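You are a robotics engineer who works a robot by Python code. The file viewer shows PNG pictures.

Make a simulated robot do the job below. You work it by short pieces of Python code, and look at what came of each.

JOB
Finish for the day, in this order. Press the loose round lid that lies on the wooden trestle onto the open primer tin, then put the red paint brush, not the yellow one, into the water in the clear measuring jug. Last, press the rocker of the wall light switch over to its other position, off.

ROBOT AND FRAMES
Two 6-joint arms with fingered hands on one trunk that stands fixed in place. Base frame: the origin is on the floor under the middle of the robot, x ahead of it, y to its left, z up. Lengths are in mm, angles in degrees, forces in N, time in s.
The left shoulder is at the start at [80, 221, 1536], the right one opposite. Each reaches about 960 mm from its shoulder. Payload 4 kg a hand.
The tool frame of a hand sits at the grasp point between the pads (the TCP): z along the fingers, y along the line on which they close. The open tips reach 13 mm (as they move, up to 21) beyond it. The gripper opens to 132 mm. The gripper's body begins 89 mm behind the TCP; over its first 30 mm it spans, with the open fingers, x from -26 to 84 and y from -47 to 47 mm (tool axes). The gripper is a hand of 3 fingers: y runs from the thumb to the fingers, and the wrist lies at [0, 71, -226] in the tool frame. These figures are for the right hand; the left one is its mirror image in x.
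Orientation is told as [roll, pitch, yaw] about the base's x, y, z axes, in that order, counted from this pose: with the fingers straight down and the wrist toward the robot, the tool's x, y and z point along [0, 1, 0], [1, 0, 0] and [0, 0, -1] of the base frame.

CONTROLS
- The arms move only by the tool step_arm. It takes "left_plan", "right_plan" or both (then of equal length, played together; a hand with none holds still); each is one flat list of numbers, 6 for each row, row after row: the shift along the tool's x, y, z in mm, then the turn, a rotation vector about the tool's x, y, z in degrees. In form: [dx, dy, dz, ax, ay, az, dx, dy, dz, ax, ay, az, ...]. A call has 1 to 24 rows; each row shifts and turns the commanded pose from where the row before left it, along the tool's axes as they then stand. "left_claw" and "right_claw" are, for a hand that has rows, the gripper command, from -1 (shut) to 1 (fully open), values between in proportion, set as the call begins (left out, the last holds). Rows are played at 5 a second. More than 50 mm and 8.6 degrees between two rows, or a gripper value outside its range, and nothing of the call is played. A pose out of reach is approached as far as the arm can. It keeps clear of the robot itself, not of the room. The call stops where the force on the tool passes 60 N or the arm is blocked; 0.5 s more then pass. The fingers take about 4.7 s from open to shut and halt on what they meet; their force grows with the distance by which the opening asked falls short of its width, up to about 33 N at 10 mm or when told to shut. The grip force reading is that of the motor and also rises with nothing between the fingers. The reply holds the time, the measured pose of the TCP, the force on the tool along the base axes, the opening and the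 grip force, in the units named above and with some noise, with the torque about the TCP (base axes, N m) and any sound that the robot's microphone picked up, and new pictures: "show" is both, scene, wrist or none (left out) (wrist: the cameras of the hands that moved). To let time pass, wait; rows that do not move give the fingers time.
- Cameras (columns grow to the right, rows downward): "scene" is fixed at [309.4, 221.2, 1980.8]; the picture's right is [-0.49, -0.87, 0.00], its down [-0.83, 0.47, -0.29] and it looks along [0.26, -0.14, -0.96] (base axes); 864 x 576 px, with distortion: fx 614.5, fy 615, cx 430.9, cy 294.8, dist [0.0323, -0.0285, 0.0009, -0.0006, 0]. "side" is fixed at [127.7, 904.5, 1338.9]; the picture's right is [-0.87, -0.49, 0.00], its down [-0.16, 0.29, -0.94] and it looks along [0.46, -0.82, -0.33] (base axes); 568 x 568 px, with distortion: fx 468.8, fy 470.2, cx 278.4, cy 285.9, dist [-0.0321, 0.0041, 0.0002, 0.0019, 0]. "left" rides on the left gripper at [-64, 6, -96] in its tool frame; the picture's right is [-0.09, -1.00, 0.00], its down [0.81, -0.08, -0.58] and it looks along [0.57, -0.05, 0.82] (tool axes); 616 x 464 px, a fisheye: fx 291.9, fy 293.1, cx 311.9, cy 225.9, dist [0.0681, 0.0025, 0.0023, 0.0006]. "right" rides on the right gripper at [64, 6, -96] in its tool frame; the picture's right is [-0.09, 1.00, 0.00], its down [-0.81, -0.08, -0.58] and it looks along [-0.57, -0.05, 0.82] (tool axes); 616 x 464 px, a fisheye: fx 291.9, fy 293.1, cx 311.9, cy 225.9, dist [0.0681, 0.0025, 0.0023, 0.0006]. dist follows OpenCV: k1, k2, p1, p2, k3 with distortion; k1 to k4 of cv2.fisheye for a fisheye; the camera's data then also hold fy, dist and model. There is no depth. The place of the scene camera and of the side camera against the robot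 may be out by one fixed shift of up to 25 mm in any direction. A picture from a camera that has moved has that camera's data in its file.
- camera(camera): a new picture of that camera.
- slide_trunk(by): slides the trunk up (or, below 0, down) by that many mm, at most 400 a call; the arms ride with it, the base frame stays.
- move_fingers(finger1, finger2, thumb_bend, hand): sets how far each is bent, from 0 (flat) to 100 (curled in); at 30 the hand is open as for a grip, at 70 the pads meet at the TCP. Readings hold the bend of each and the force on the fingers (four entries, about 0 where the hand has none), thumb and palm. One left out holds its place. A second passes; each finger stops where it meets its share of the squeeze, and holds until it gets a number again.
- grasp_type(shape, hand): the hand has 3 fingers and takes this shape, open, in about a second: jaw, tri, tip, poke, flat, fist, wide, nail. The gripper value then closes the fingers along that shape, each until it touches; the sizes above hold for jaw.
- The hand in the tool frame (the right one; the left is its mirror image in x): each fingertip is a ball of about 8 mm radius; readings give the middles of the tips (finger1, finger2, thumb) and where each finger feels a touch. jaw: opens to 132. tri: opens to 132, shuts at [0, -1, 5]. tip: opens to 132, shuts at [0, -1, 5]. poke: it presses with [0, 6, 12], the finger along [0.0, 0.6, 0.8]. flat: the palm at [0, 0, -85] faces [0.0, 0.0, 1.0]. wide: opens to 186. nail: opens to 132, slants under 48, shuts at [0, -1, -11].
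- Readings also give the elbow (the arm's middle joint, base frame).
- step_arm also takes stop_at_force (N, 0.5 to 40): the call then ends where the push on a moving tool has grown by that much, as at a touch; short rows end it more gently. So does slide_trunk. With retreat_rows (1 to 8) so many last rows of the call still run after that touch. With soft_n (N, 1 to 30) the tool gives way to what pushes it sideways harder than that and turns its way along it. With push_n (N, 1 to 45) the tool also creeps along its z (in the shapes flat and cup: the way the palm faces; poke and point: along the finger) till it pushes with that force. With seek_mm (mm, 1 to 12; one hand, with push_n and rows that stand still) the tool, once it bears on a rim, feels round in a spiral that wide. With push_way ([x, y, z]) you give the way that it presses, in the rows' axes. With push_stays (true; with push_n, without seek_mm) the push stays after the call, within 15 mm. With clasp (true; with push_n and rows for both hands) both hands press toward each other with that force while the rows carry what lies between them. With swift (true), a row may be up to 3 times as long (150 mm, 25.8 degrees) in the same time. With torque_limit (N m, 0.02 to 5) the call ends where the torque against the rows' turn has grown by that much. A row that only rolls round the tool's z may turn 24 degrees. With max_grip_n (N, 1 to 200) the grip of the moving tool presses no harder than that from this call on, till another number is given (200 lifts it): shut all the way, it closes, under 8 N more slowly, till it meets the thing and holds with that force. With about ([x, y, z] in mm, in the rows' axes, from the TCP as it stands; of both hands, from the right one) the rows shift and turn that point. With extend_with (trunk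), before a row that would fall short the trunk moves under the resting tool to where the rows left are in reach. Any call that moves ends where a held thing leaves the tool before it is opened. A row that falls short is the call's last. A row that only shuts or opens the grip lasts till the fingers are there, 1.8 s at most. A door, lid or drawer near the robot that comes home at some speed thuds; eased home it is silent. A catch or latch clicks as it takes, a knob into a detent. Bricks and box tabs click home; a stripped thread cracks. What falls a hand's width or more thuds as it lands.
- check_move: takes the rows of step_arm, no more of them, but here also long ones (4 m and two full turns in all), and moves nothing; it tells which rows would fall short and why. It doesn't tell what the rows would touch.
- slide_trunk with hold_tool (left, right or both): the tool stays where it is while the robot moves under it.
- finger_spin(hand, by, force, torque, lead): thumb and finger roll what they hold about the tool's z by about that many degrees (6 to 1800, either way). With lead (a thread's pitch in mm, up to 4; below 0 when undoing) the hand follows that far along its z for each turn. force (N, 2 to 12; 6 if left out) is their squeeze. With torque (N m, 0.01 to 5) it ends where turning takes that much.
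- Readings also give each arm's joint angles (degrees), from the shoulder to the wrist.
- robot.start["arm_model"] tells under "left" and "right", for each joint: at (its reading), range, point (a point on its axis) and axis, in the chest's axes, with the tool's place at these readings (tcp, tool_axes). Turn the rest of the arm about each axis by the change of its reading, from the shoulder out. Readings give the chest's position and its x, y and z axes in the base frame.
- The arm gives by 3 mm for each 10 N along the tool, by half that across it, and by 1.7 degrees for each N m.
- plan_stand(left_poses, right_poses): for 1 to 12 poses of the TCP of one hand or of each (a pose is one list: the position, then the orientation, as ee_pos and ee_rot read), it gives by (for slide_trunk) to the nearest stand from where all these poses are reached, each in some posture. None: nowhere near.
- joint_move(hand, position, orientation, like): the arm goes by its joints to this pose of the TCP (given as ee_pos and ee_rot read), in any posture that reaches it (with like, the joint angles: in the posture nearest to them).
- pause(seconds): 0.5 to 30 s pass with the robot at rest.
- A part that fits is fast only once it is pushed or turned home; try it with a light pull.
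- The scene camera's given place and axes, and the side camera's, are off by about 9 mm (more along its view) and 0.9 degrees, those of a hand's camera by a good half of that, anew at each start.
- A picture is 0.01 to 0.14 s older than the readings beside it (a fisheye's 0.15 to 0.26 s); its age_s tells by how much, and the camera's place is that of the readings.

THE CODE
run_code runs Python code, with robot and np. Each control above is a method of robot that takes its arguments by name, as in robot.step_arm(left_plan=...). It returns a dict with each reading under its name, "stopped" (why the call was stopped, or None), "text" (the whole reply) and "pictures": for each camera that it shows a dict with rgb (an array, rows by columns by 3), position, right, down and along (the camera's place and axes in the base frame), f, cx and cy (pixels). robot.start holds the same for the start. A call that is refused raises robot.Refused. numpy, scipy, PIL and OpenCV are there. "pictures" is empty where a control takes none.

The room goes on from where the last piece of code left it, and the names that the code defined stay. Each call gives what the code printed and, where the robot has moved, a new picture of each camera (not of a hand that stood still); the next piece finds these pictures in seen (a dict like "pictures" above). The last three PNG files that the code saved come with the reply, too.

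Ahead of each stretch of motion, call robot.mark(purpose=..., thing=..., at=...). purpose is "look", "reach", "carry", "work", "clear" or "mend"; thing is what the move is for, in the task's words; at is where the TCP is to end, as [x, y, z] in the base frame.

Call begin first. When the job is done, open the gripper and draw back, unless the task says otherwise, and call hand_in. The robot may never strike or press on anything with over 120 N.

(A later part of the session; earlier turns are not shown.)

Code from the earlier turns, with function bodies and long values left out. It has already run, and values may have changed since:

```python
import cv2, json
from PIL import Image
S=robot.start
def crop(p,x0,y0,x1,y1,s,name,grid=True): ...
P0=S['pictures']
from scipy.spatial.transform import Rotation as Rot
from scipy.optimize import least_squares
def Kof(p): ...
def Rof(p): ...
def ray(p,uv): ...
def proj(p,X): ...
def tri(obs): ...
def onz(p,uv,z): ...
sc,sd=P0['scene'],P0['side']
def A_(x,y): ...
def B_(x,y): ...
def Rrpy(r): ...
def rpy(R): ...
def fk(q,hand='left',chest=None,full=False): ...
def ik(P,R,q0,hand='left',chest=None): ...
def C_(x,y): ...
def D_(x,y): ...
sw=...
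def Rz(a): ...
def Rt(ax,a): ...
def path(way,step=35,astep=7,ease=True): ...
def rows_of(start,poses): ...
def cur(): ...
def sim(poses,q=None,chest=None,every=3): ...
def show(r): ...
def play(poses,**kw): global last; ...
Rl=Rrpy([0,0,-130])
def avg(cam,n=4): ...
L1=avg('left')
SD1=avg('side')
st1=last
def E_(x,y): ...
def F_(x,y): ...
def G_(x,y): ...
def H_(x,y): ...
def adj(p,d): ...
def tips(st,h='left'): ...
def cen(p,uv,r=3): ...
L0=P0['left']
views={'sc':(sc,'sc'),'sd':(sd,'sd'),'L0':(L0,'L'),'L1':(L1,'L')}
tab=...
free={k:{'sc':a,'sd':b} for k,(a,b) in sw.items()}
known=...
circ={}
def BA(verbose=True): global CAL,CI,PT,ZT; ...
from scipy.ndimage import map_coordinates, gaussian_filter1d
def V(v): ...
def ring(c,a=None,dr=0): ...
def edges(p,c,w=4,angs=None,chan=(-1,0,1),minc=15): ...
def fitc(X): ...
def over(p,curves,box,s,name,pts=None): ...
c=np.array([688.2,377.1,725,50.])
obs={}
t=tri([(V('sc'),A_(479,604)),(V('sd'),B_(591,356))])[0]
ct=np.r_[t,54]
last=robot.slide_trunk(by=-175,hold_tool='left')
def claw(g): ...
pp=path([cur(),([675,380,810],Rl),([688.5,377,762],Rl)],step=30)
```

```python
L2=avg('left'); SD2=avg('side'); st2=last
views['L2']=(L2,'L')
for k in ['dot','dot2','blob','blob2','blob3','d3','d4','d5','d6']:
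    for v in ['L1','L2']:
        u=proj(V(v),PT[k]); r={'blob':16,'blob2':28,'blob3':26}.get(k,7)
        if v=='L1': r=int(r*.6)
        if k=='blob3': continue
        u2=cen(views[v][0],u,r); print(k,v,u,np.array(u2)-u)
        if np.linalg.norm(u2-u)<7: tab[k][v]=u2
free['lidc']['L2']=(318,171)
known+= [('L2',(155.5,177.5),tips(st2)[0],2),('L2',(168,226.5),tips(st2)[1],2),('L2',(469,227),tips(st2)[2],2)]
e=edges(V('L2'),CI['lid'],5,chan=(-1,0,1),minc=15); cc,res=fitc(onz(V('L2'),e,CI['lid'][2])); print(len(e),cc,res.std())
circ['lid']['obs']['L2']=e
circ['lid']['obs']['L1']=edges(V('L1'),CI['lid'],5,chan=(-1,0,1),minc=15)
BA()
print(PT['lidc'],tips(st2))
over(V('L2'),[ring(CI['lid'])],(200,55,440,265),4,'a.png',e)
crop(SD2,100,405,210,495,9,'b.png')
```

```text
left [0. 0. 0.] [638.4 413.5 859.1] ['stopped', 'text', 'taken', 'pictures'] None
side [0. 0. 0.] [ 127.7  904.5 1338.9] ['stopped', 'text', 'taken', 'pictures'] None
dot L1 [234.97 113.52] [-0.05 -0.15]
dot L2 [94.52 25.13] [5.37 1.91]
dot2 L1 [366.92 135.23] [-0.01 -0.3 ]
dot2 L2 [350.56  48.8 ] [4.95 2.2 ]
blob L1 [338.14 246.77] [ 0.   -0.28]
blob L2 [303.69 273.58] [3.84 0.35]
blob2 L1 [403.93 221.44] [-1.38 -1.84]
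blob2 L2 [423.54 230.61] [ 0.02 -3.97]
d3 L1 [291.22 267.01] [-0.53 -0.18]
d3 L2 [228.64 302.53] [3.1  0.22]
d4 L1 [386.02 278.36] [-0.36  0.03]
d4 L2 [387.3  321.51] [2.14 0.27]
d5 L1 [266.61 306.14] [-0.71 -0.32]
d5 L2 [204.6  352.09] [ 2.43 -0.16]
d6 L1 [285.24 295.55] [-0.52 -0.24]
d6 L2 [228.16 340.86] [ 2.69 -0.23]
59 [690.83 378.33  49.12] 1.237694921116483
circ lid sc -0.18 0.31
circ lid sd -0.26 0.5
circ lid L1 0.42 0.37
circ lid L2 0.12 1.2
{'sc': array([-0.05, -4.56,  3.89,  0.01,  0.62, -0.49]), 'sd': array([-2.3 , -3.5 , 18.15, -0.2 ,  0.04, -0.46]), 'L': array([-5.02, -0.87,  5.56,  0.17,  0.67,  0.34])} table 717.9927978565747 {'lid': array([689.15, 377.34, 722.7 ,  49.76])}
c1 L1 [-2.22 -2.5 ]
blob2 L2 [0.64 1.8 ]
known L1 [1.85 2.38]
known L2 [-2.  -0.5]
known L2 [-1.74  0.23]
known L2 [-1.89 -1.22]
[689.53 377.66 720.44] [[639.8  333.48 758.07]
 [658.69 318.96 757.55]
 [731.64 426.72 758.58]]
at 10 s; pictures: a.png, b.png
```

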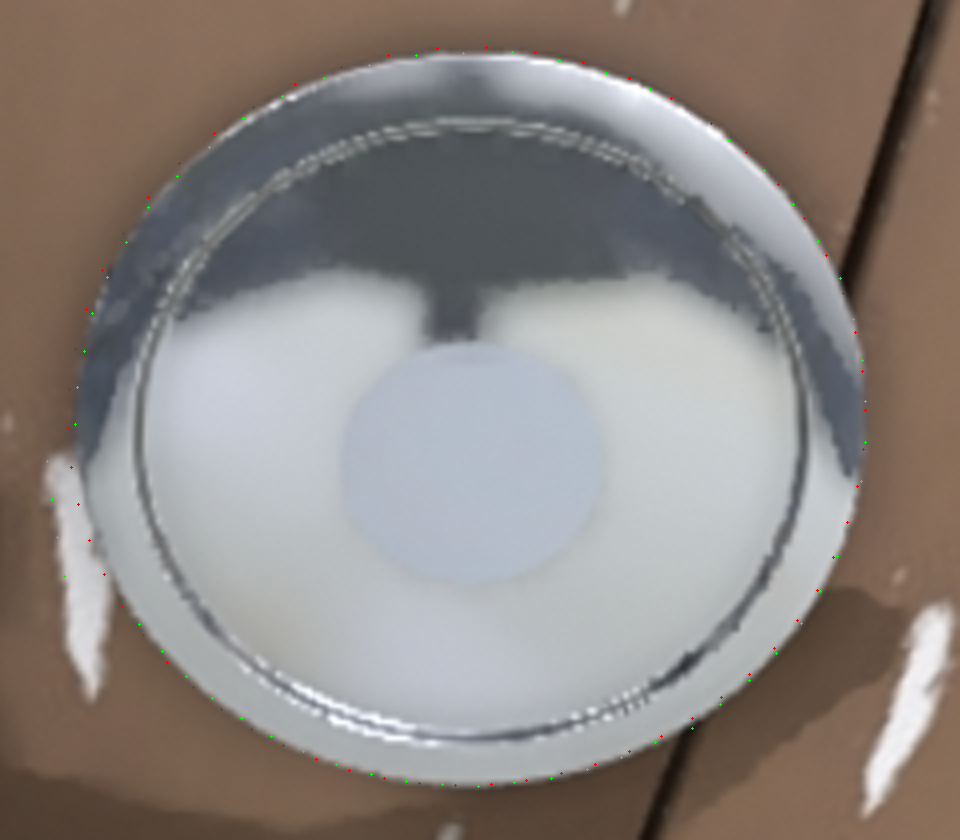

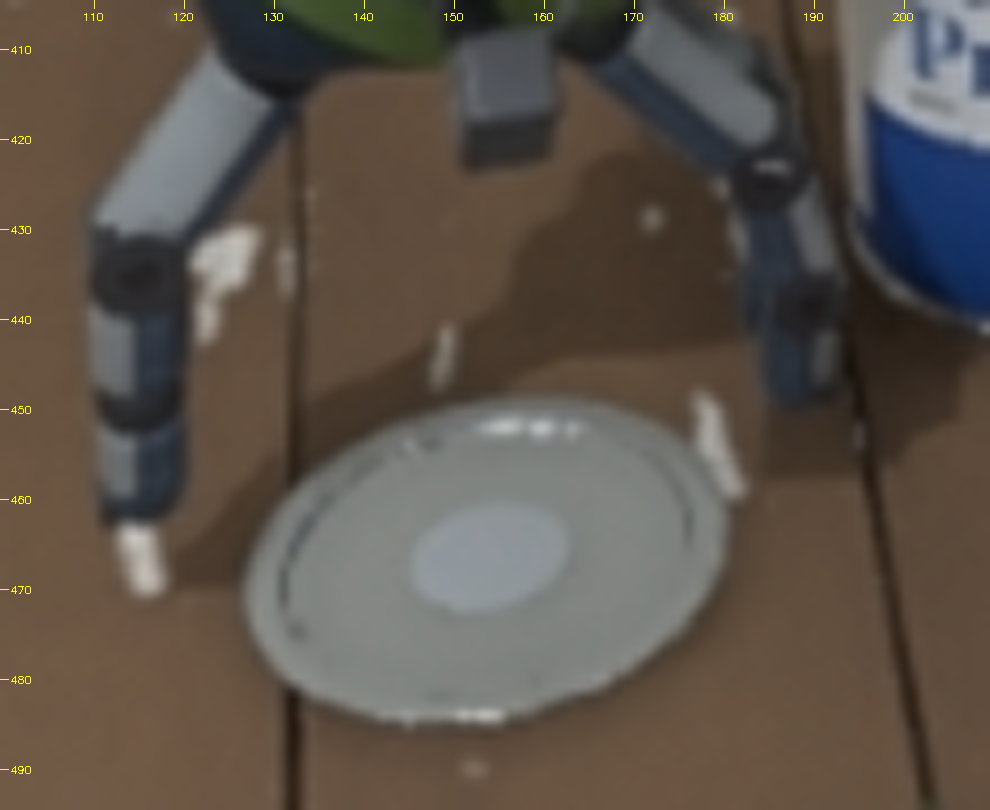

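```python
Rg=Rl@Rt('x',-0.4)
robot.mark(purpose='reach',thing='loose round lid',at=[689.5,377.3,731])
r=play([(np.array([689.5,377.3,z]),Rg) for z in (750,740,736,734,732,730,728,726)],stop_at_force=2.5)
print(r['text'][:400])
```

```text
t 12.8 stopped stopped in row 7 (left hand): the force on the tool changed by as much as was asked; the commanded pose now lies on the row's line, as far along as the tool got
  left_ee_pos [687.7, 379.8, 731.0]
  left_ee_rot [-0.4, -0.1, -130.3]
  left_contact_force [0.7, 0.1, 0.2]
  left_ft_torque [0.02, -0.01, 0.0]
  left_finger_gap 111.9
  left_finger_force 0.0
  left_finger forces [0.1, 0.3, 0.0, 0.1, 0.5, 0.1]
  left_fingertips [[-11.7, 65.2, 4.7], [12.2, 64.5, 5.0], [-0.9, -66.1, 4.1]]
  left_joint angles [10.4, 35.1, 0.0, 41.4, -33.2, -48.7, -124.6]
  chest position [3.6, 1.1, 1361.5]
  * left_touch [None, None, [0.3, -65.2, 12.1]]
  * left joints allow a turn about the tool's z of [30.0, -20.0]
  * stopped in row 7 (left hand) the force on the tool changed by as much as was asked; the commanded pose now lies on the row's line, as far along as the tool got
t: 12.8
left_ee_pos: [687.7, 379.8, 731.0]
left_ee_rot: [-0.4, -0.1, -130.3]
left_contact_force: [0.7, 0.1, 0.2]
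left_ft_torque: [0.02, -0.01, 0.0]
left_finger_gap: 111.9
left_finger_force: 0.0
left_shape: jaw
left_bend: [36.0, 36.0, 36.0]
left_finger forces: [0.1, 0.3, 0.0, 0.1, 0.5, 0.1]
left_fingertips: [[-11.7, 65.2, 4.7], [12.2, 64.5, 5.0], [-0.9, -66.1, 4.1]]
left_touch: [-, -, [0.3, -65.2,
at 13 s; pictures: scene, left, side
```

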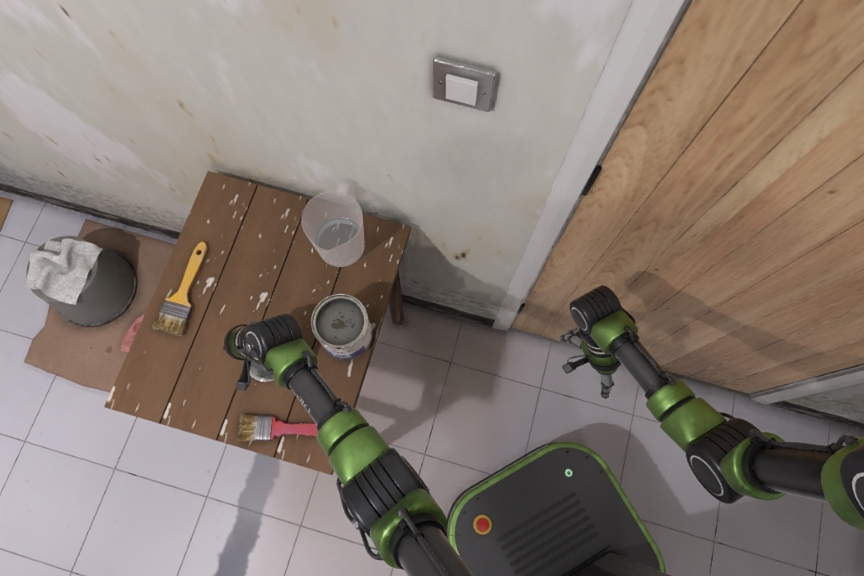

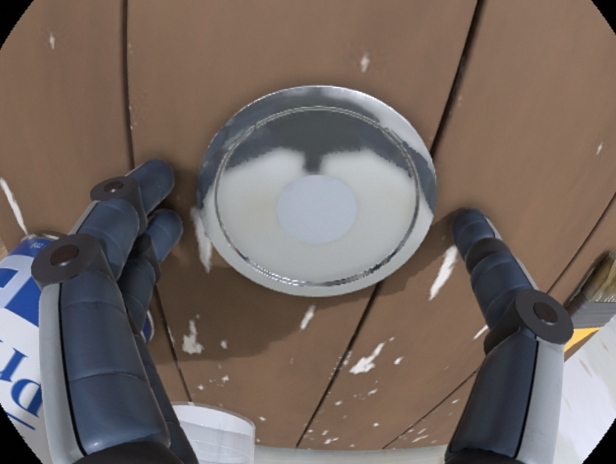

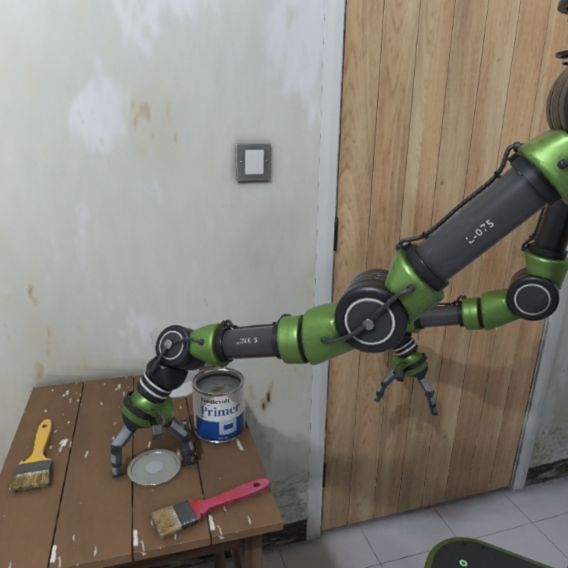

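```python
L3=avg('left'); st3=last; views['L3']=(L3,'L')
for k in ['dot','dot2','blob','d3','d4','d5','d6']:
    v='L3';u=proj(V(v),PT[k]); r={'blob':19}.get(k,8)
    u2=cen(L3,u,r); print(k,v,u,np.array(u2)-u)
    if np.linalg.norm(u2-u)<9: tab[k][v]=u2
def lidedge(v,c):
    e=edges(V(v),c,5,chan=(-1,0,1),minc=15); cc,res=fitc(onz(V(v),e,c[2])); e=e[abs(res)<1]; cc,res=fitc(onz(V(v),e,c[2]));print(v,len(e),cc,res.std()); return e,cc
e,cc=lidedge('L3',CI['lid']); P,R=cur(); print('in tool',R.T@(np.r_[cc[:2],CI['lid'][2]]-P))
circ['lid']['obs']['L3']=e; circ['lid']['obs']['L2']=lidedge('L2',CI['lid'])[0]
tab['blob2'].pop('L2',None); tab['blob2'].pop('L1',None)
BA(); print('in tool',R.T@(CI['lid'][:3]-P))
over(V('L3'),[ring(CI['lid']),tips(last)],(110,70,520,320),3,'a.png')
```

```text
left [0. 0. 0.] [636.4 415.3 828.7] ['stopped', 'text', 'taken', 'pictures'] None
dot L3 [54.78 40.51] [-3.15  0.17]
dot2 L3 [366.47  63.63] [-2.31 -1.27]
blob L3 [308.35 316.14] [-1.66  2.25]
d3 L3 [225.73 342.87] [-2.27  1.17]
d4 L3 [398.01 357.85] [-0.7   2.71]
d5 L3 [201.96 386.27] [-1.52  0.78]
d6 L3 [226.86 377.09] [-1.76  1.08]
L3 57 [689.44 376.67  50.15] 0.1796195004783062
in tool [3.41 1.25 8.28]
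L2 55 [689.77 377.71  49.57] 0.19700430586415457
circ lid sc -0.06 0.31
circ lid sd -0.23 0.44
circ lid L1 0.42 0.51
circ lid L2 -0.26 0.57
circ lid L3 0.13 0.24
{'sc': array([ 0.16, -4.36,  4.85,  0.01,  0.61, -0.48]), 'sd': array([-2.14, -2.58, 18.87, -0.12,  0.05, -0.44]), 'L': array([-4.73, -1.23,  5.69,  0.06,  0.53,  0.16])} table 719.3392634889548 {'lid': array([688.85, 377.1 , 723.39,  49.59])}
c3 sd [ 0.24 -1.79]
c1 L1 [-2.27 -1.99]
dot L2 [-2.48 -0.73]
known L1 [1.89 2.23]
known L2 [-1.97 -0.6 ]
known L2 [-1.72  0.08]
known L2 [-1.54 -0.44]
in tool [2.67 1.3  7.6 ]
at 13 s; pictures: a.png
```

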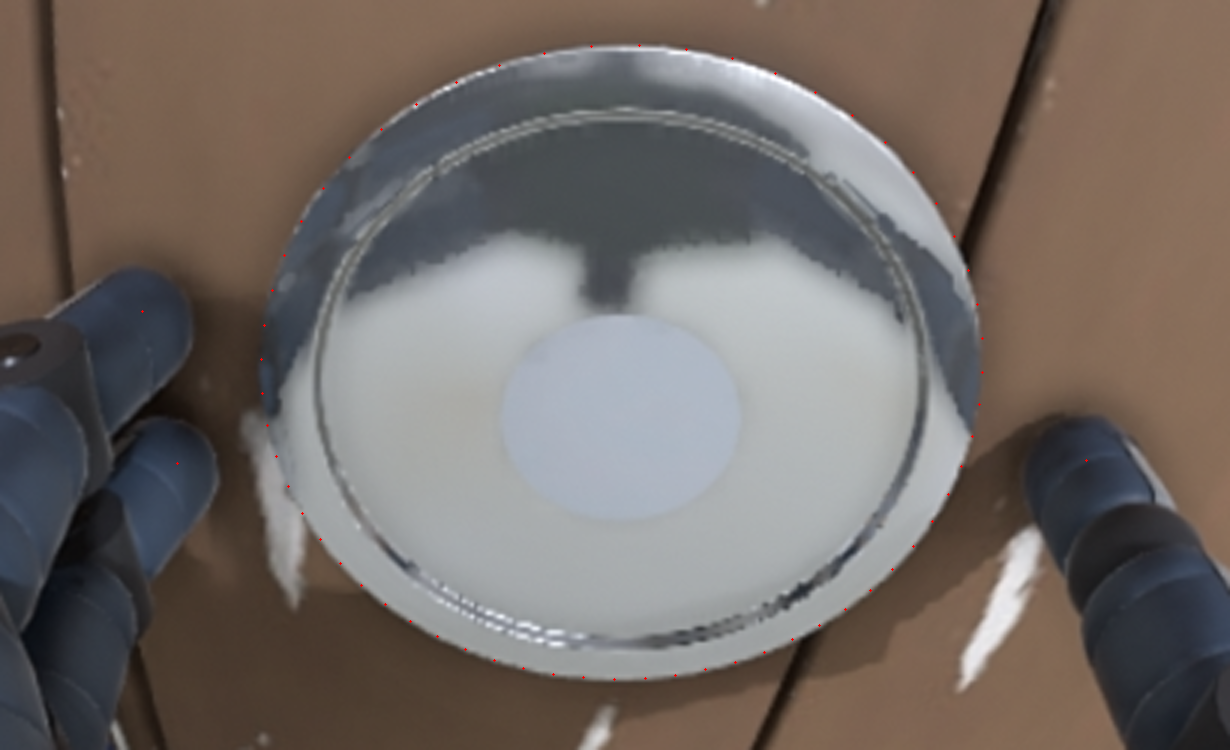

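```python
robot.mark(purpose='reach',thing='loose round lid',at=[689.3,378.5,731])
last=robot.step_arm(left_plan=[2,0,0,0,0,0]+[0]*6*7,left_claw=-1,max_grip_n=10,push_n=3); show(last)
```

```text
t 15.1 stopped None
  left_ee_pos [689.6, 377.7, 735.5]
  left_ee_rot [-0.3, -0.2, -130.1]
  left_contact_force [-1.9, 0.9, 6.2]
  left_ft_torque [0.0, -0.01, 0.02]
  left_finger_gap 80.3
  left_finger_force 10.3
  left_finger forces [4.9, 4.7, 0.0, 0.0, 7.9, 0.0]
  left_fingertips [[-12.1, 50.1, 5.2], [12.1, 50.5, 4.9], [0.4, -47.2, 4.0]]
  left_joint angles [10.3, 35.7, 0.0, 40.9, -33.1, -48.8, -124.6]
  chest position [3.3, 0.1, 1361.5]
  * left_mean force [-0.4, 0.0, 4.54]
  * left_touch [[-7.5, 52.7, 13.7], [8.3, 51.1, 14.2], [2.8, -49.9, 13.7]]
  * right_mean force [0.17, 0.01, -0.01]
  * left joints allow a turn about the tool's z of [30.0, -20.0]
at 15 s; pictures: scene, left, side
```

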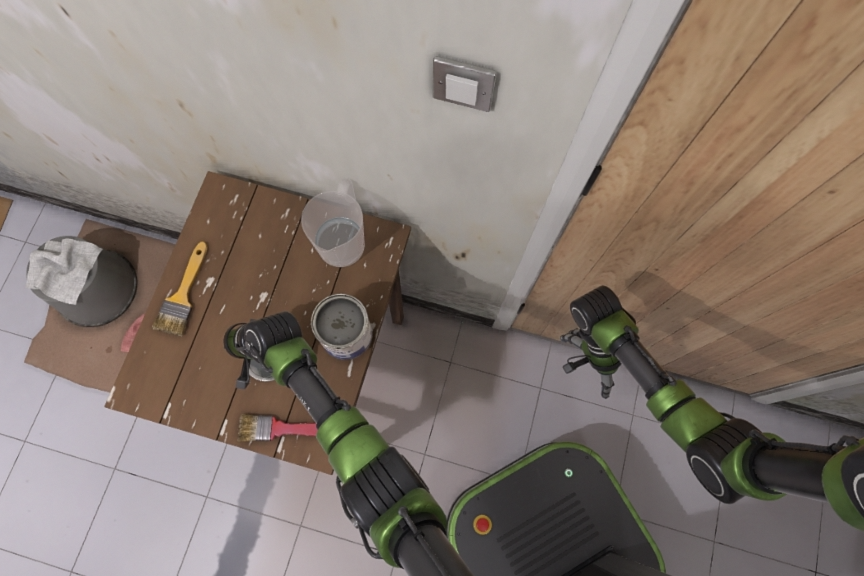

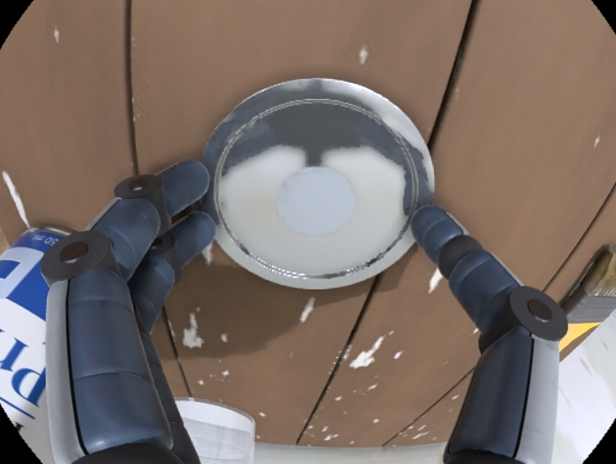

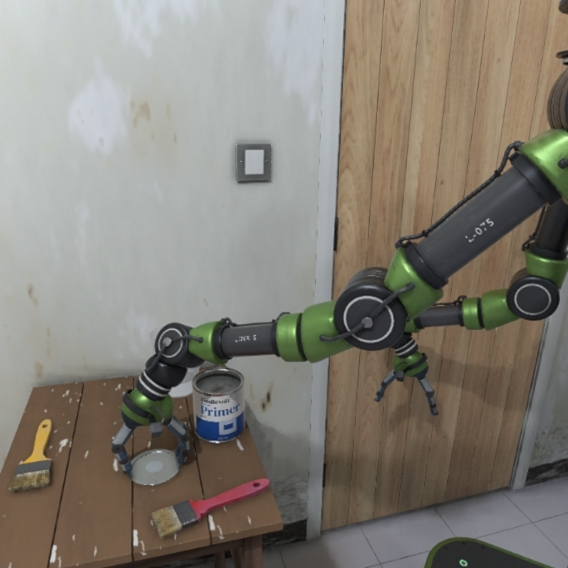

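```python
L4=avg('left'); SD4=avg('side',8)
crop(L4,120,130,500,290,3,'a.png')
crop(SD1,115,390,150,432,20,'b.png')
crop(L2,435,195,535,295,9,'c.png')
print(last['text'])
```

```text
left [0. 0. 0.] [639.2 415.1 832.1] ['stopped', 'text', 'taken', 'pictures'] None
side [0. 0. 0.] [ 127.7  904.5 1338.9] ['stopped', 'text', 'taken', 'pictures'] None
t: 15.1
left_ee_pos: [689.6, 377.7, 735.5]
left_ee_rot: [-0.3, -0.2, -130.1]
left_contact_force: [-1.9, 0.9, 6.2]
left_mean force: [-0.4, 0.0, 4.54]
left_ft_torque: [0.0, -0.01, 0.02]
left_finger_gap: 80.3
left_finger_force: 10.3
left_shape: jaw
left_bend: [44.0, 45.0, 47.0]
left_finger forces: [4.9, 4.7, 0.0, 0.0, 7.9, 0.0]
left_fingertips: [[-12.1, 50.1, 5.2], [12.1, 50.5, 4.9], [0.4, -47.2, 4.0]]
left_touch: [[-7.5, 52.7, 13.7], [8.3, 51.1, 14.2], [2.8, -49.9, 13.7]]
left_joint angles: [10.3, 35.7, 0.0, 40.9, -33.1, -48.8, -124.6]
left_elbow: [323.7, 264.9, 1079.3]
right_ee_pos: [362.5, -221.0, 626.5]
right_ee_rot: [0.0, 0.1, 0.0]
right_contact_force: [0.5, 0.4, 0.1]
right_mean force: [0.17, 0.01, -0.01]
right_ft_torque: [0.02, 0.02, 0.01]
right_finger_gap: 131.8
right_finger_force: 0.1
right_shape: jaw
right_bend: [30.0, 30.0, 30.0]
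right_finger forces: [0.1, 0.0, 0.0, 0.0, 0.1, 0.0]
right_fingertips: [[11.4, 74.1, 6.3], [-11.4, 73.4, 4.7], [-0.4, -74.7, 3.3]]
right_joint angles: [0.0, -0.5, 0.0, 74.1, 0.0, -113.6, 0.0]
right_elbow: [114.7, -221.6, 985.4]
left joints allow a turn about the tool's z of: [30.0, -20.0]
trunk travel left (down, up): [-614.0, 226.0]
chest position: [3.3, 0.1, 1361.5]
chest axes: [[1.0, -0.0001, -0.0018], [0.0001, 1.0, 0.0001], [0.0018, -0.0001, 1.0]]
at 15 s; pictures: a.png, b.png, c.png
```

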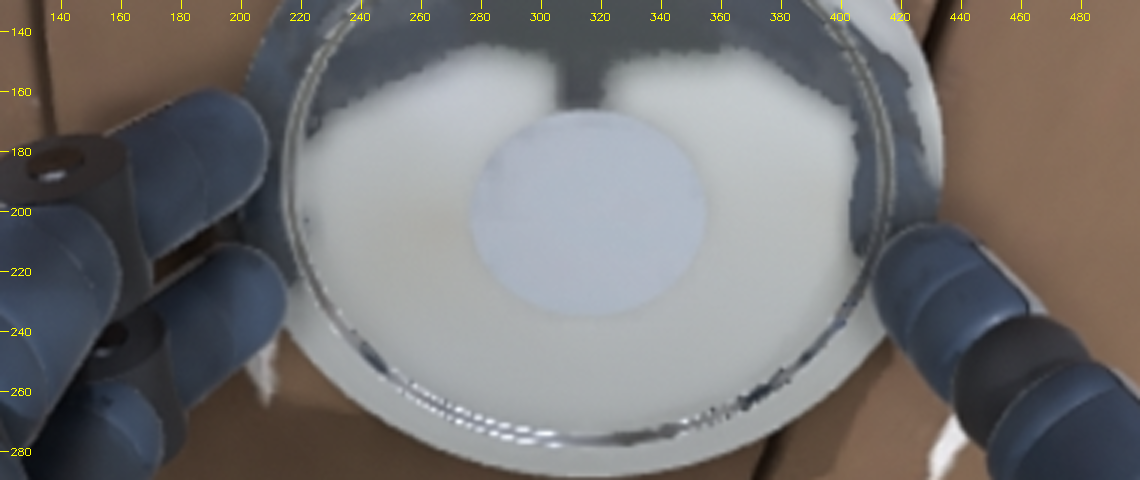

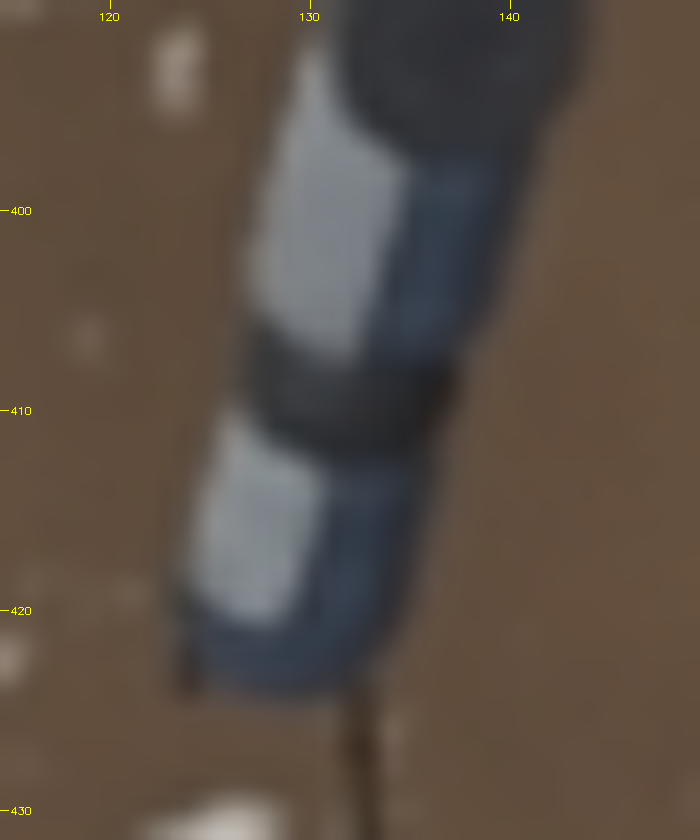

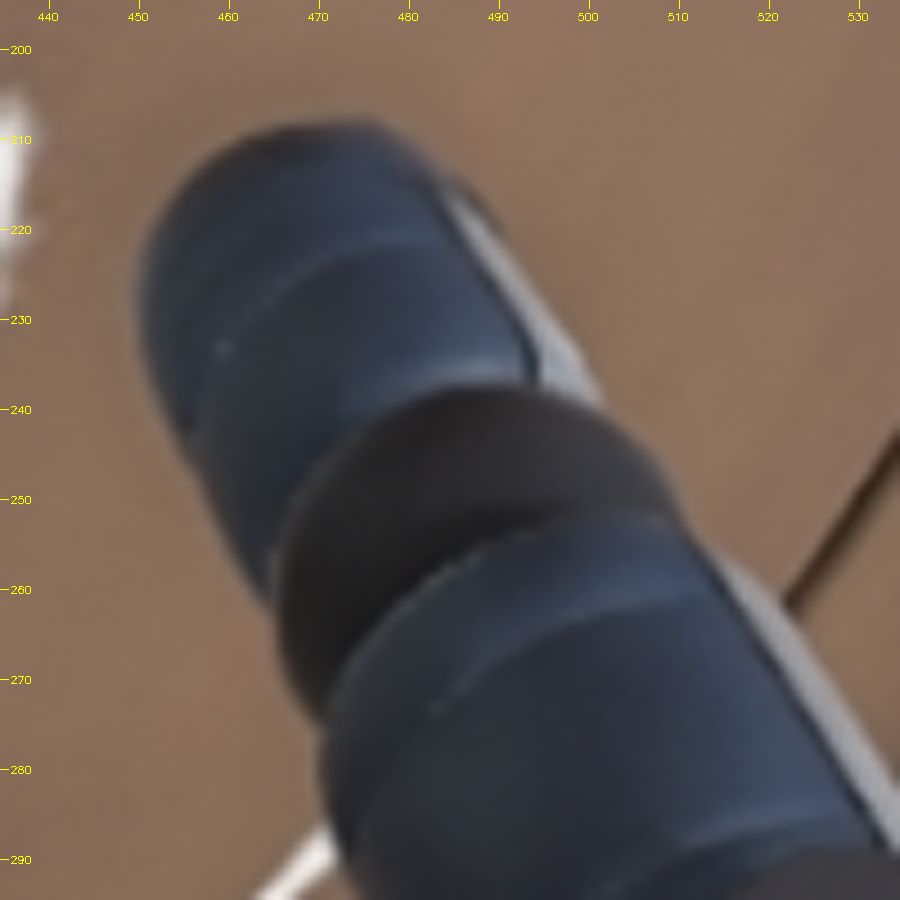

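```python
robot.mark(purpose='mend',thing='loose round lid',at=[689.3,377.3,745])
last=robot.step_arm(left_plan=[0,0,-5,0,0,0,0,0.5,-5,0,0,0],left_claw=claw(100)); show(last)
last=robot.grasp_type(shape='nail',hand='left'); show(last)
last=robot.step_arm(left_plan=[0]*6,left_claw=claw(106)); show(last)
SD5=avg('side',8); crop(SD5,100,405,210,495,9,'b.png')
```

```text
t 16.0 stopped None
  left_ee_pos [690.1, 378.2, 742.8]
  left_ee_rot [-0.5, -0.2, -130.2]
  left_contact_force [-0.6, -0.3, -0.2]
  left_ft_torque [0.0, 0.03, -0.01]
  left_finger_gap 100.9
  left_finger_force 0.1
  left_finger forces [0.0, 0.0, 0.0, 0.1, 0.0, 0.0]
  left_fingertips [[-11.8, 58.1, 5.2], [12.3, 57.5, 4.9], [-0.5, -59.2, 4.3]]
  left_joint angles [10.3, 34.4, 0.0, 44.5, -32.0, -50.8, -126.4]
  chest position [3.4, 0.2, 1361.6]
  * left joints allow a turn about the tool's z of [30.0, -30.0]
t 16.9 stopped None
  left_ee_pos [690.1, 378.2, 742.8]
  left_ee_rot [-0.5, -0.2, -130.2]
  left_contact_force [-0.1, -0.6, -0.5]
  left_ft_torque [-0.01, -0.02, 0.01]
  left_finger_gap 130.1
  left_finger_force 0.1
  left_finger forces [0.1, 0.1, 0.0, 0.0, 0.0, 0.0]
  left_fingertips [[-11.4, 73.0, 4.7], [12.4, 73.9, 5.5], [0.3, -74.6, 3.8]]
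  left_joint angles [10.3, 34.4, 0.0, 44.5, -32.0, -50.8, -126.4]
  chest position [3.5, 0.2, 1361.7]
t 18.2 stopped None
  left_ee_pos [690.1, 378.2, 742.8]
  left_ee_rot [-0.5, -0.2, -130.2]
  left_contact_force [-0.2, 0.5, -0.1]
  left_ft_torque [-0.02, -0.03, -0.02]
  left_finger_gap 106.4
  left_finger_force 0.1
  left_finger forces [0.1, 0.1, 0.0, 0.1, 0.1, 0.0]
  left_fingertips [[-11.2, 60.2, 5.5], [11.2, 60.1, 5.9], [-0.3, -61.3, 4.8]]
  left_joint angles [10.3, 34.4, 0.0, 44.5, -32.0, -50.8, -126.4]
  chest position [3.5, 0.2, 1361.7]
  * left_mean force [0.01, -0.01, -0.21]
  * right_mean force [-0.06, 0.06, -0.2]
  * left joints allow a turn about the tool's z of [30.0, -30.0]
side [0. 0. 0.] [ 127.7  904.5 1338.9] ['stopped', 'text', 'taken', 'pictures'] None
at 18 s; pictures: scene, left, side, b.png
```

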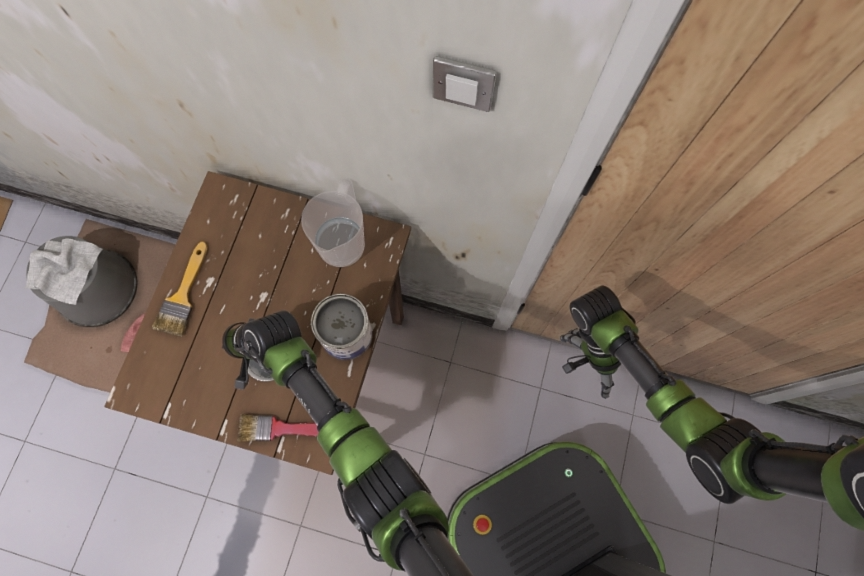

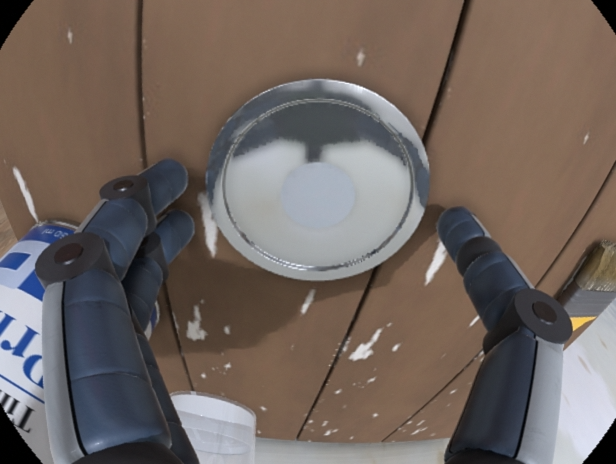

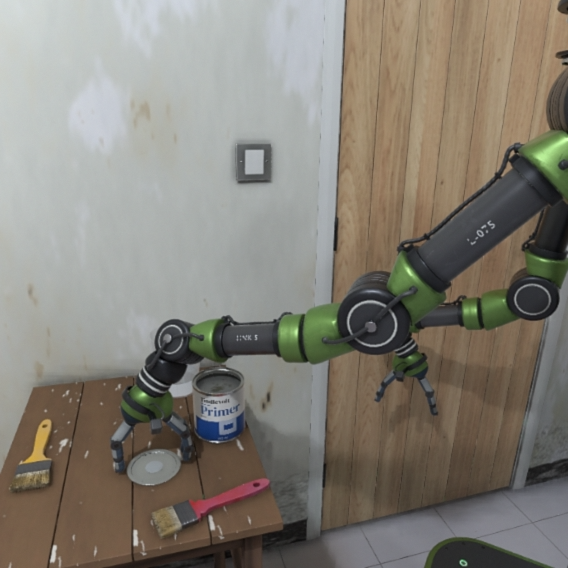

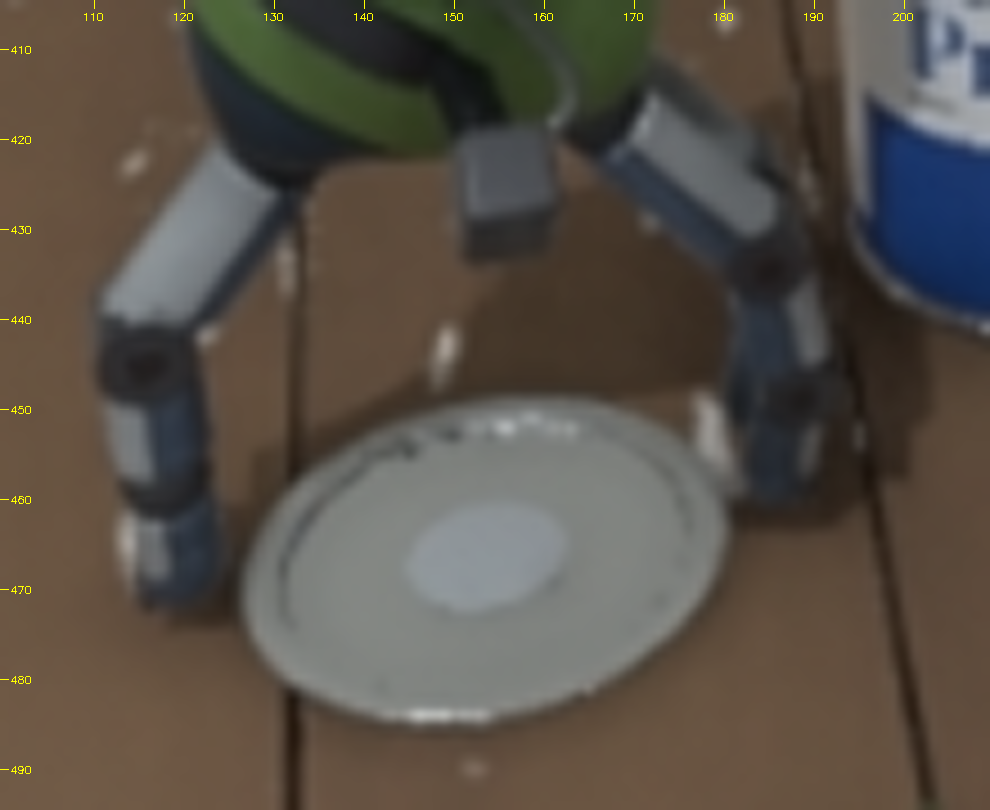

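```python
crop(SD4,100,405,210,495,9,'b.png')
L5=avg('left'); views['L5']=(L5,'L'); e,cc=lidedge('L5',CI['lid']); P,R=cur(); d=R.T@(np.r_[cc[:2],CI['lid'][2]]-P); print('in tool',d)
robot.mark(purpose='mend',thing='loose round lid',at=[689.3,377.3,731])
last=robot.step_arm(left_plan=[float(np.clip(d[0],-2,2))*.7,float(np.clip(d[1],-2,2))*.7,6,0.3,0,0]+[0,0,2,0,0,0]*6,stop_at_force=3); show(last)
last=robot.step_arm(left_plan=[0]*6*3,push_n=4); show(last)
last=robot.step_arm(left_plan=[0]*6*6,left_claw=-1,max_grip_n=5,push_n=4); show(last)
```

```text
left [0. 0. 0.] [637.3 414.6 838.9] ['stopped', 'text', 'taken', 'pictures'] None
L5 57 [689.11 377.15  49.52] 0.19099572414285815
in tool [ 0.09  1.37 19.42]
t 19.9 stopped stopped in row 6 (left hand): the force on the tool changed by as much as was asked; the commanded pose now lies on the row's line, as far along as the tool got
  left_ee_pos [688.5, 376.4, 731.6]
  left_ee_rot [-0.4, 0.0, -130.2]
  left_contact_force [-0.4, 0.5, 0.0]
  left_ft_torque [0.01, -0.07, -0.01]
  left_finger_gap 106.3
  left_finger_force 0.0
  left_finger forces [0.0, 0.1, 0.0, 0.1, 0.9, 0.1]
  left_fingertips [[-11.9, 61.5, 4.7], [12.0, 60.6, 5.1], [0.3, -61.9, 4.0]]
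  left_joint angles [10.2, 35.2, 0.0, 41.3, -33.3, -48.8, -124.3]
  chest position [3.4, 0.2, 1361.6]
  * left_touch [None, None, [1.9, -63.9, 11.8]]
  * left joints allow a turn about the tool's z of [30.0, -20.0]
  * stopped in row 6 (left hand) the force on the tool changed by as much as was asked; the commanded pose now lies on the row's line, as far along as the tool got
t 20.6 stopped None
  left_ee_pos [688.8, 376.7, 731.5]
  left_ee_rot [-0.3, 0.0, -130.2]
  left_contact_force [-0.9, -0.3, 4.8]
  left_ft_torque [-0.04, -0.03, 0.01]
  left_finger_gap 105.9
  left_finger_force 0.0
  left_finger forces [0.6, 1.3, 0.0, 0.0, 2.4, 0.0]
  left_fingertips [[-11.9, 61.5, 4.7], [12.0, 60.6, 5.1], [0.3, -61.9, 4.0]]
  left_joint angles [10.2, 35.4, 0.0, 40.9, -33.4, -48.6, -124.2]
  chest position [2.9, -0.2, 1361.7]
  * left_mean force [-0.68, -0.63, 2.76]
  * left_touch [[-7.9, 65.8, 13.6], [14.0, 64.3, 13.3], [1.9, -66.4, 11.6]]
  * right_mean force [0.04, 0.19, 0.15]
  * left joints allow a turn about the tool's z of [30.0, -20.0]
t 22.9 stopped None
  left_ee_pos [689.4, 377.4, 735.2]
  left_ee_rot [-0.3, -0.1, -130.2]
  left_contact_force [0.1, 0.5, 4.5]
  left_ft_torque [-0.02, -0.01, 0.01]
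  left_finger_gap 90.2
  left_finger_force 4.7
  left_finger forces [1.6, 1.7, 0.0, 0.1, 3.3, 0.0]
  left_fingertips [[-12.6, 52.8, 5.7], [11.7, 52.0, 4.0], [-0.8, -53.8, 4.0]]
  left_joint angles [10.3, 35.4, 0.0, 41.2, -33.0, -48.9, -124.6]
  chest position [2.9, -0.1, 1361.7]
  * left_mean force [-0.11, 0.47, 5.06]
  * left_touch [[-10.4, 50.4, 12.5], [11.0, 50.8, 11.9], [0.3, -51.6, 11.4]]
  * right_mean force [0.08, -0.17, 0.12]
  * left joints allow a turn about the tool's z of [30.0, -20.0]
at 23 s; pictures: scene, left, side, b.png
```

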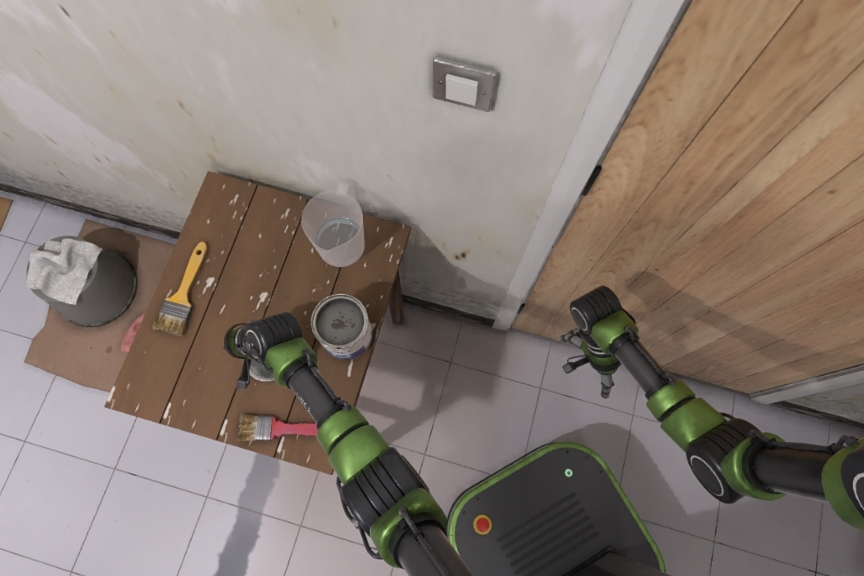

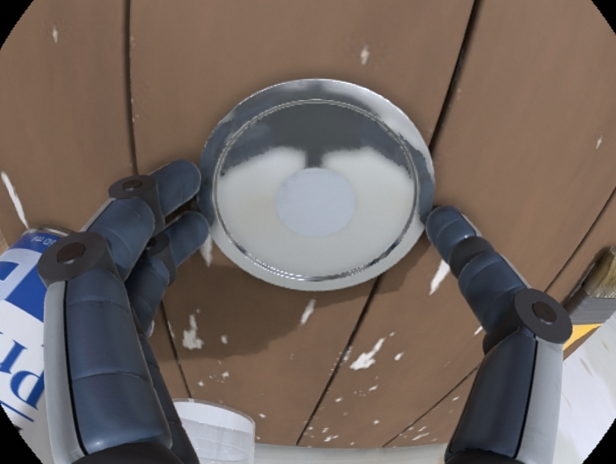

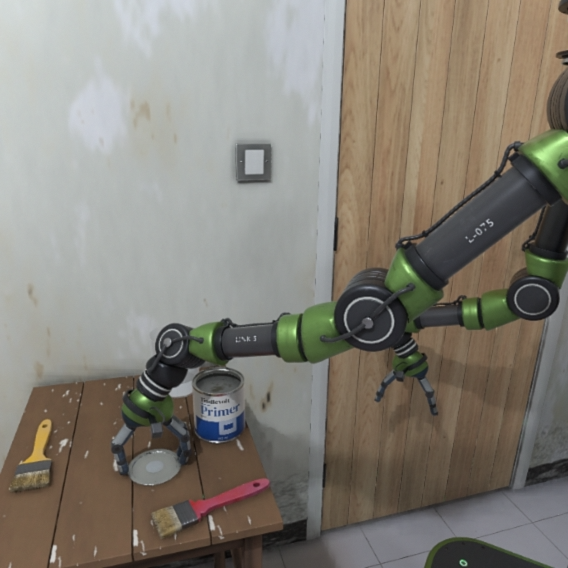

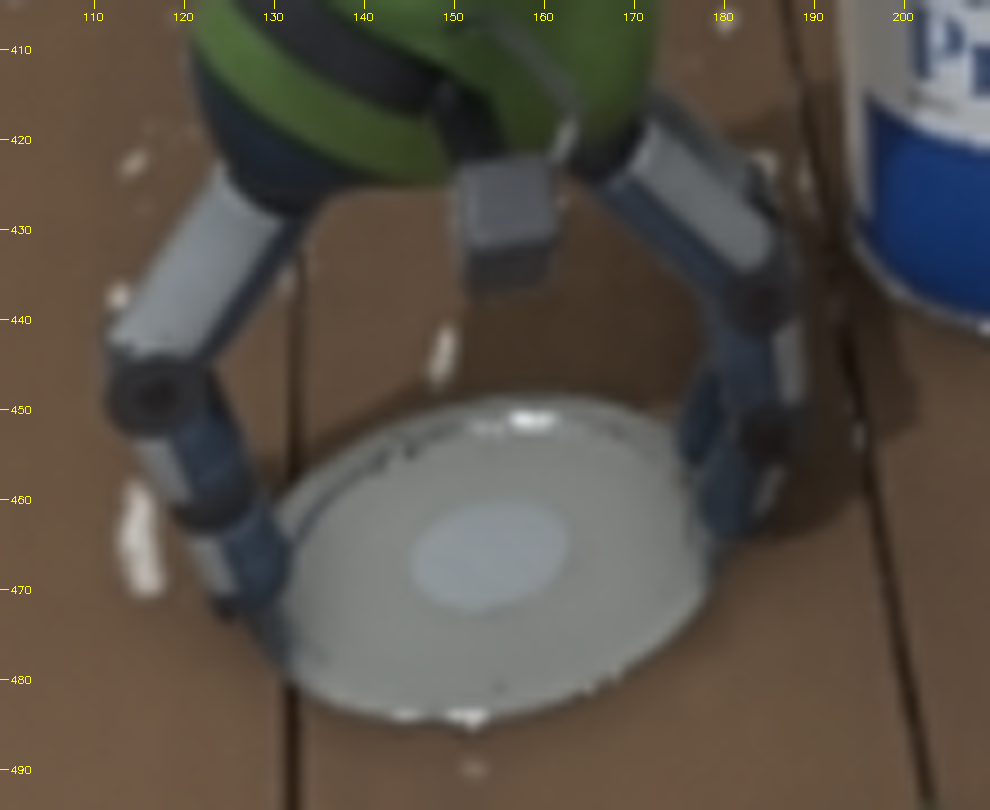

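```python
last=robot.step_arm(left_plan=[0]*6*6,left_claw=-1,max_grip_n=12,push_n=6); show(last)
SD6=avg('side',8); crop(SD6,100,405,210,495,9,'b.png')
```

```text
t 24.3 stopped None
  left_ee_pos [690.4, 376.7, 735.8]
  left_ee_rot [-0.3, -0.2, -130.3]
  left_contact_force [-1.5, 0.2, 7.1]
  left_ft_torque [-0.05, 0.09, 0.03]
  left_finger_gap 79.5
  left_finger_force 12.1
  left_finger forces [6.7, 6.8, 0.1, 0.0, 12.7, 0.0]
  left_fingertips [[-11.9, 49.4, 4.6], [12.2, 49.7, 4.6], [0.3, -48.9, 3.7]]
  left_joint angles [10.2, 35.5, 0.0, 41.1, -33.0, -49.0, -124.7]
  chest position [2.2, 0.8, 1360.8]
  * left_mean force [-1.01, -0.29, 6.52]
  * left_touch [[-8.1, 50.8, 14.1], [8.0, 51.2, 12.7], [2.6, -50.8, 12.6]]
  * right_mean force [-0.02, 0.02, 0.12]
  * left joints allow a turn about the tool's z of [30.0, -20.0]
side [0. 0. 0.] [ 127.7  904.5 1338.9] ['stopped', 'text', 'taken', 'pictures'] None
at 24 s; pictures: scene, left, side, b.png
```

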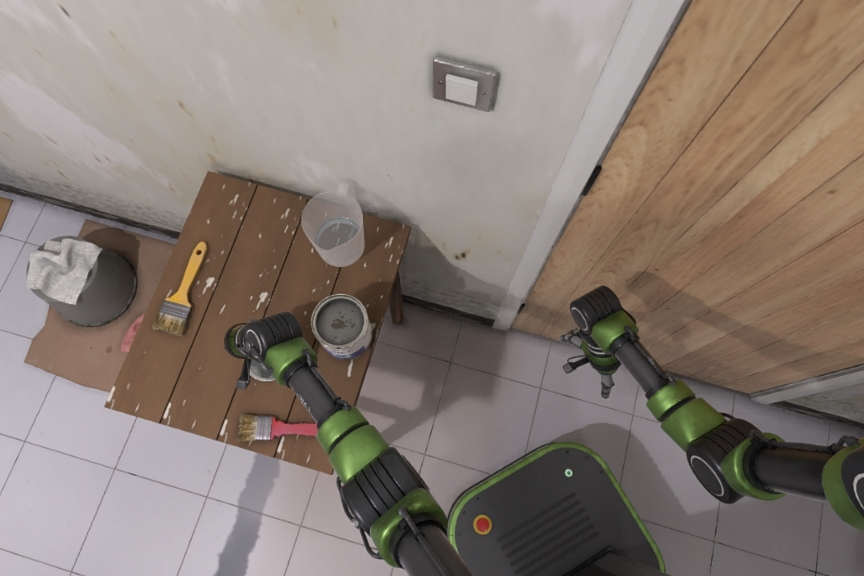

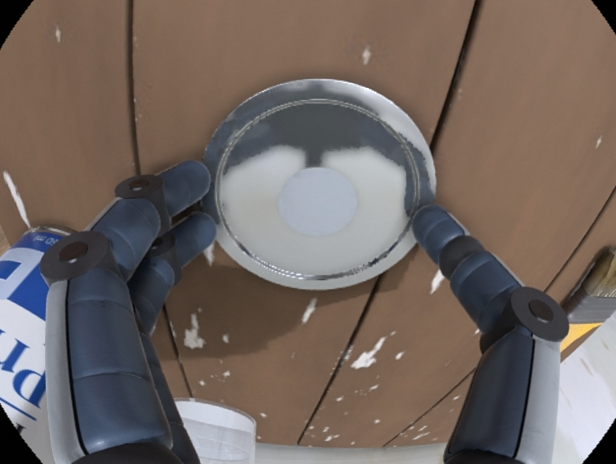

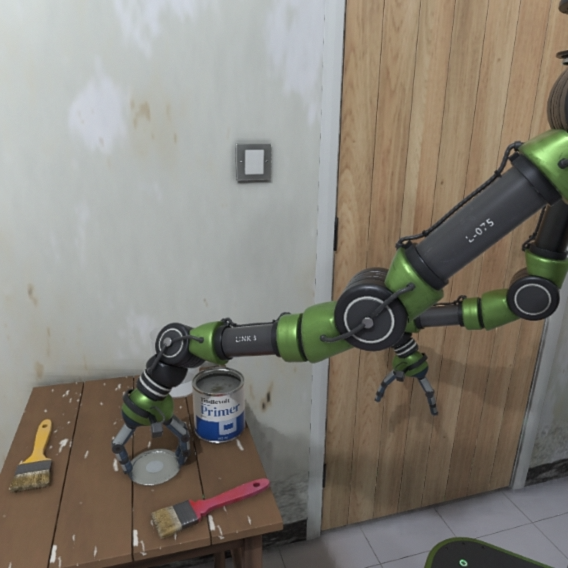

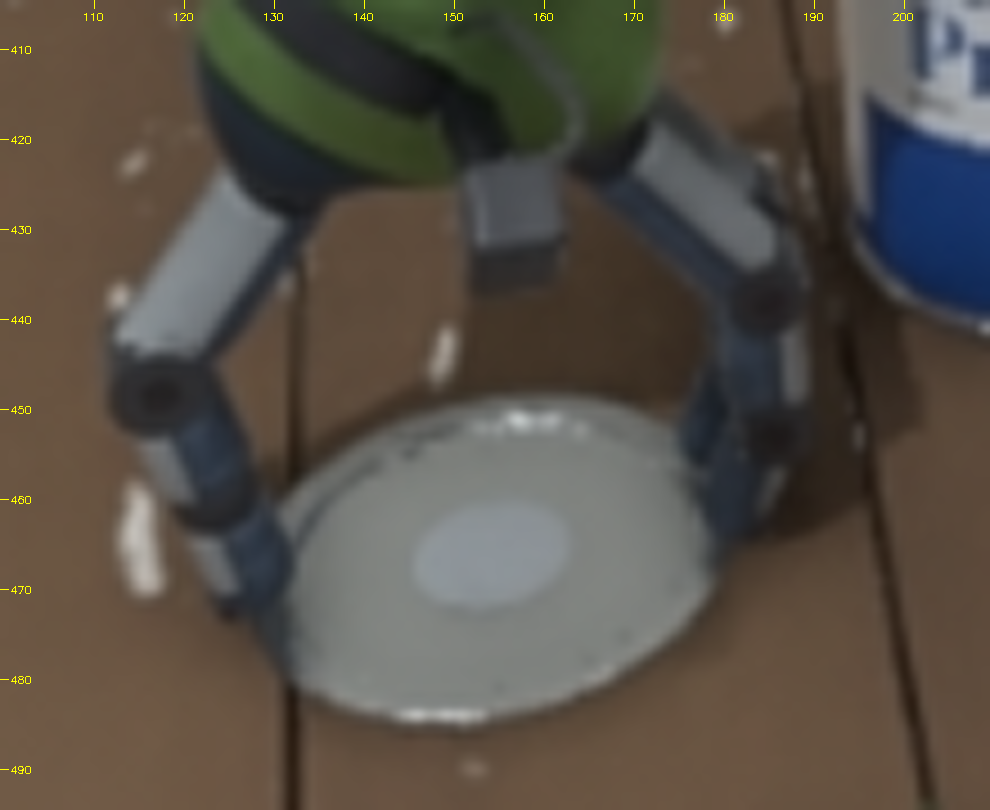

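```python
L6=avg('left'); st6=last; views['L6']=(L6,'L')
robot.mark(purpose='carry',thing='loose round lid',at=[690,377,757])
last=robot.step_arm(left_plan=[0,0,-2,0,0,0, 0,0,-3,0,0,0, 0,0,-5,0,0,0, 0,0,-7,0,0,0, 0,0,-6,0,0,0]); show(last)
```

```text
left [0. 0. 0.] [638.5 413.7 832. ] ['stopped', 'text', 'taken', 'pictures'] None
t 25.8 stopped None
  left_ee_pos [688.0, 377.4, 756.3]
  left_ee_rot [-0.5, -0.3, -130.2]
  left_contact_force [0.6, 0.3, -0.3]
  left_ft_torque [0.01, 0.03, 0.0]
  left_finger_gap 79.5
  left_finger_force 12.6
  left_finger forces [6.5, 6.6, 0.1, 0.0, 13.2, 0.1]
  left_fingertips [[-11.9, 49.4, 4.6], [12.2, 49.7, 4.6], [0.3, -48.9, 3.7]]
  left_joint angles [10.2, 33.2, 0.0, 48.9, -30.8, -53.6, -128.3]
  chest position [4.7, 1.3, 1360.6]
  * left_touch [[-8.2, 51.0, 14.6], [8.2, 50.7, 14.2], [3.4, -51.1, 14.5]]
  * left joints allow a turn about the tool's z of [30.0, -40.0]
at 26 s; pictures: scene, left, side
```

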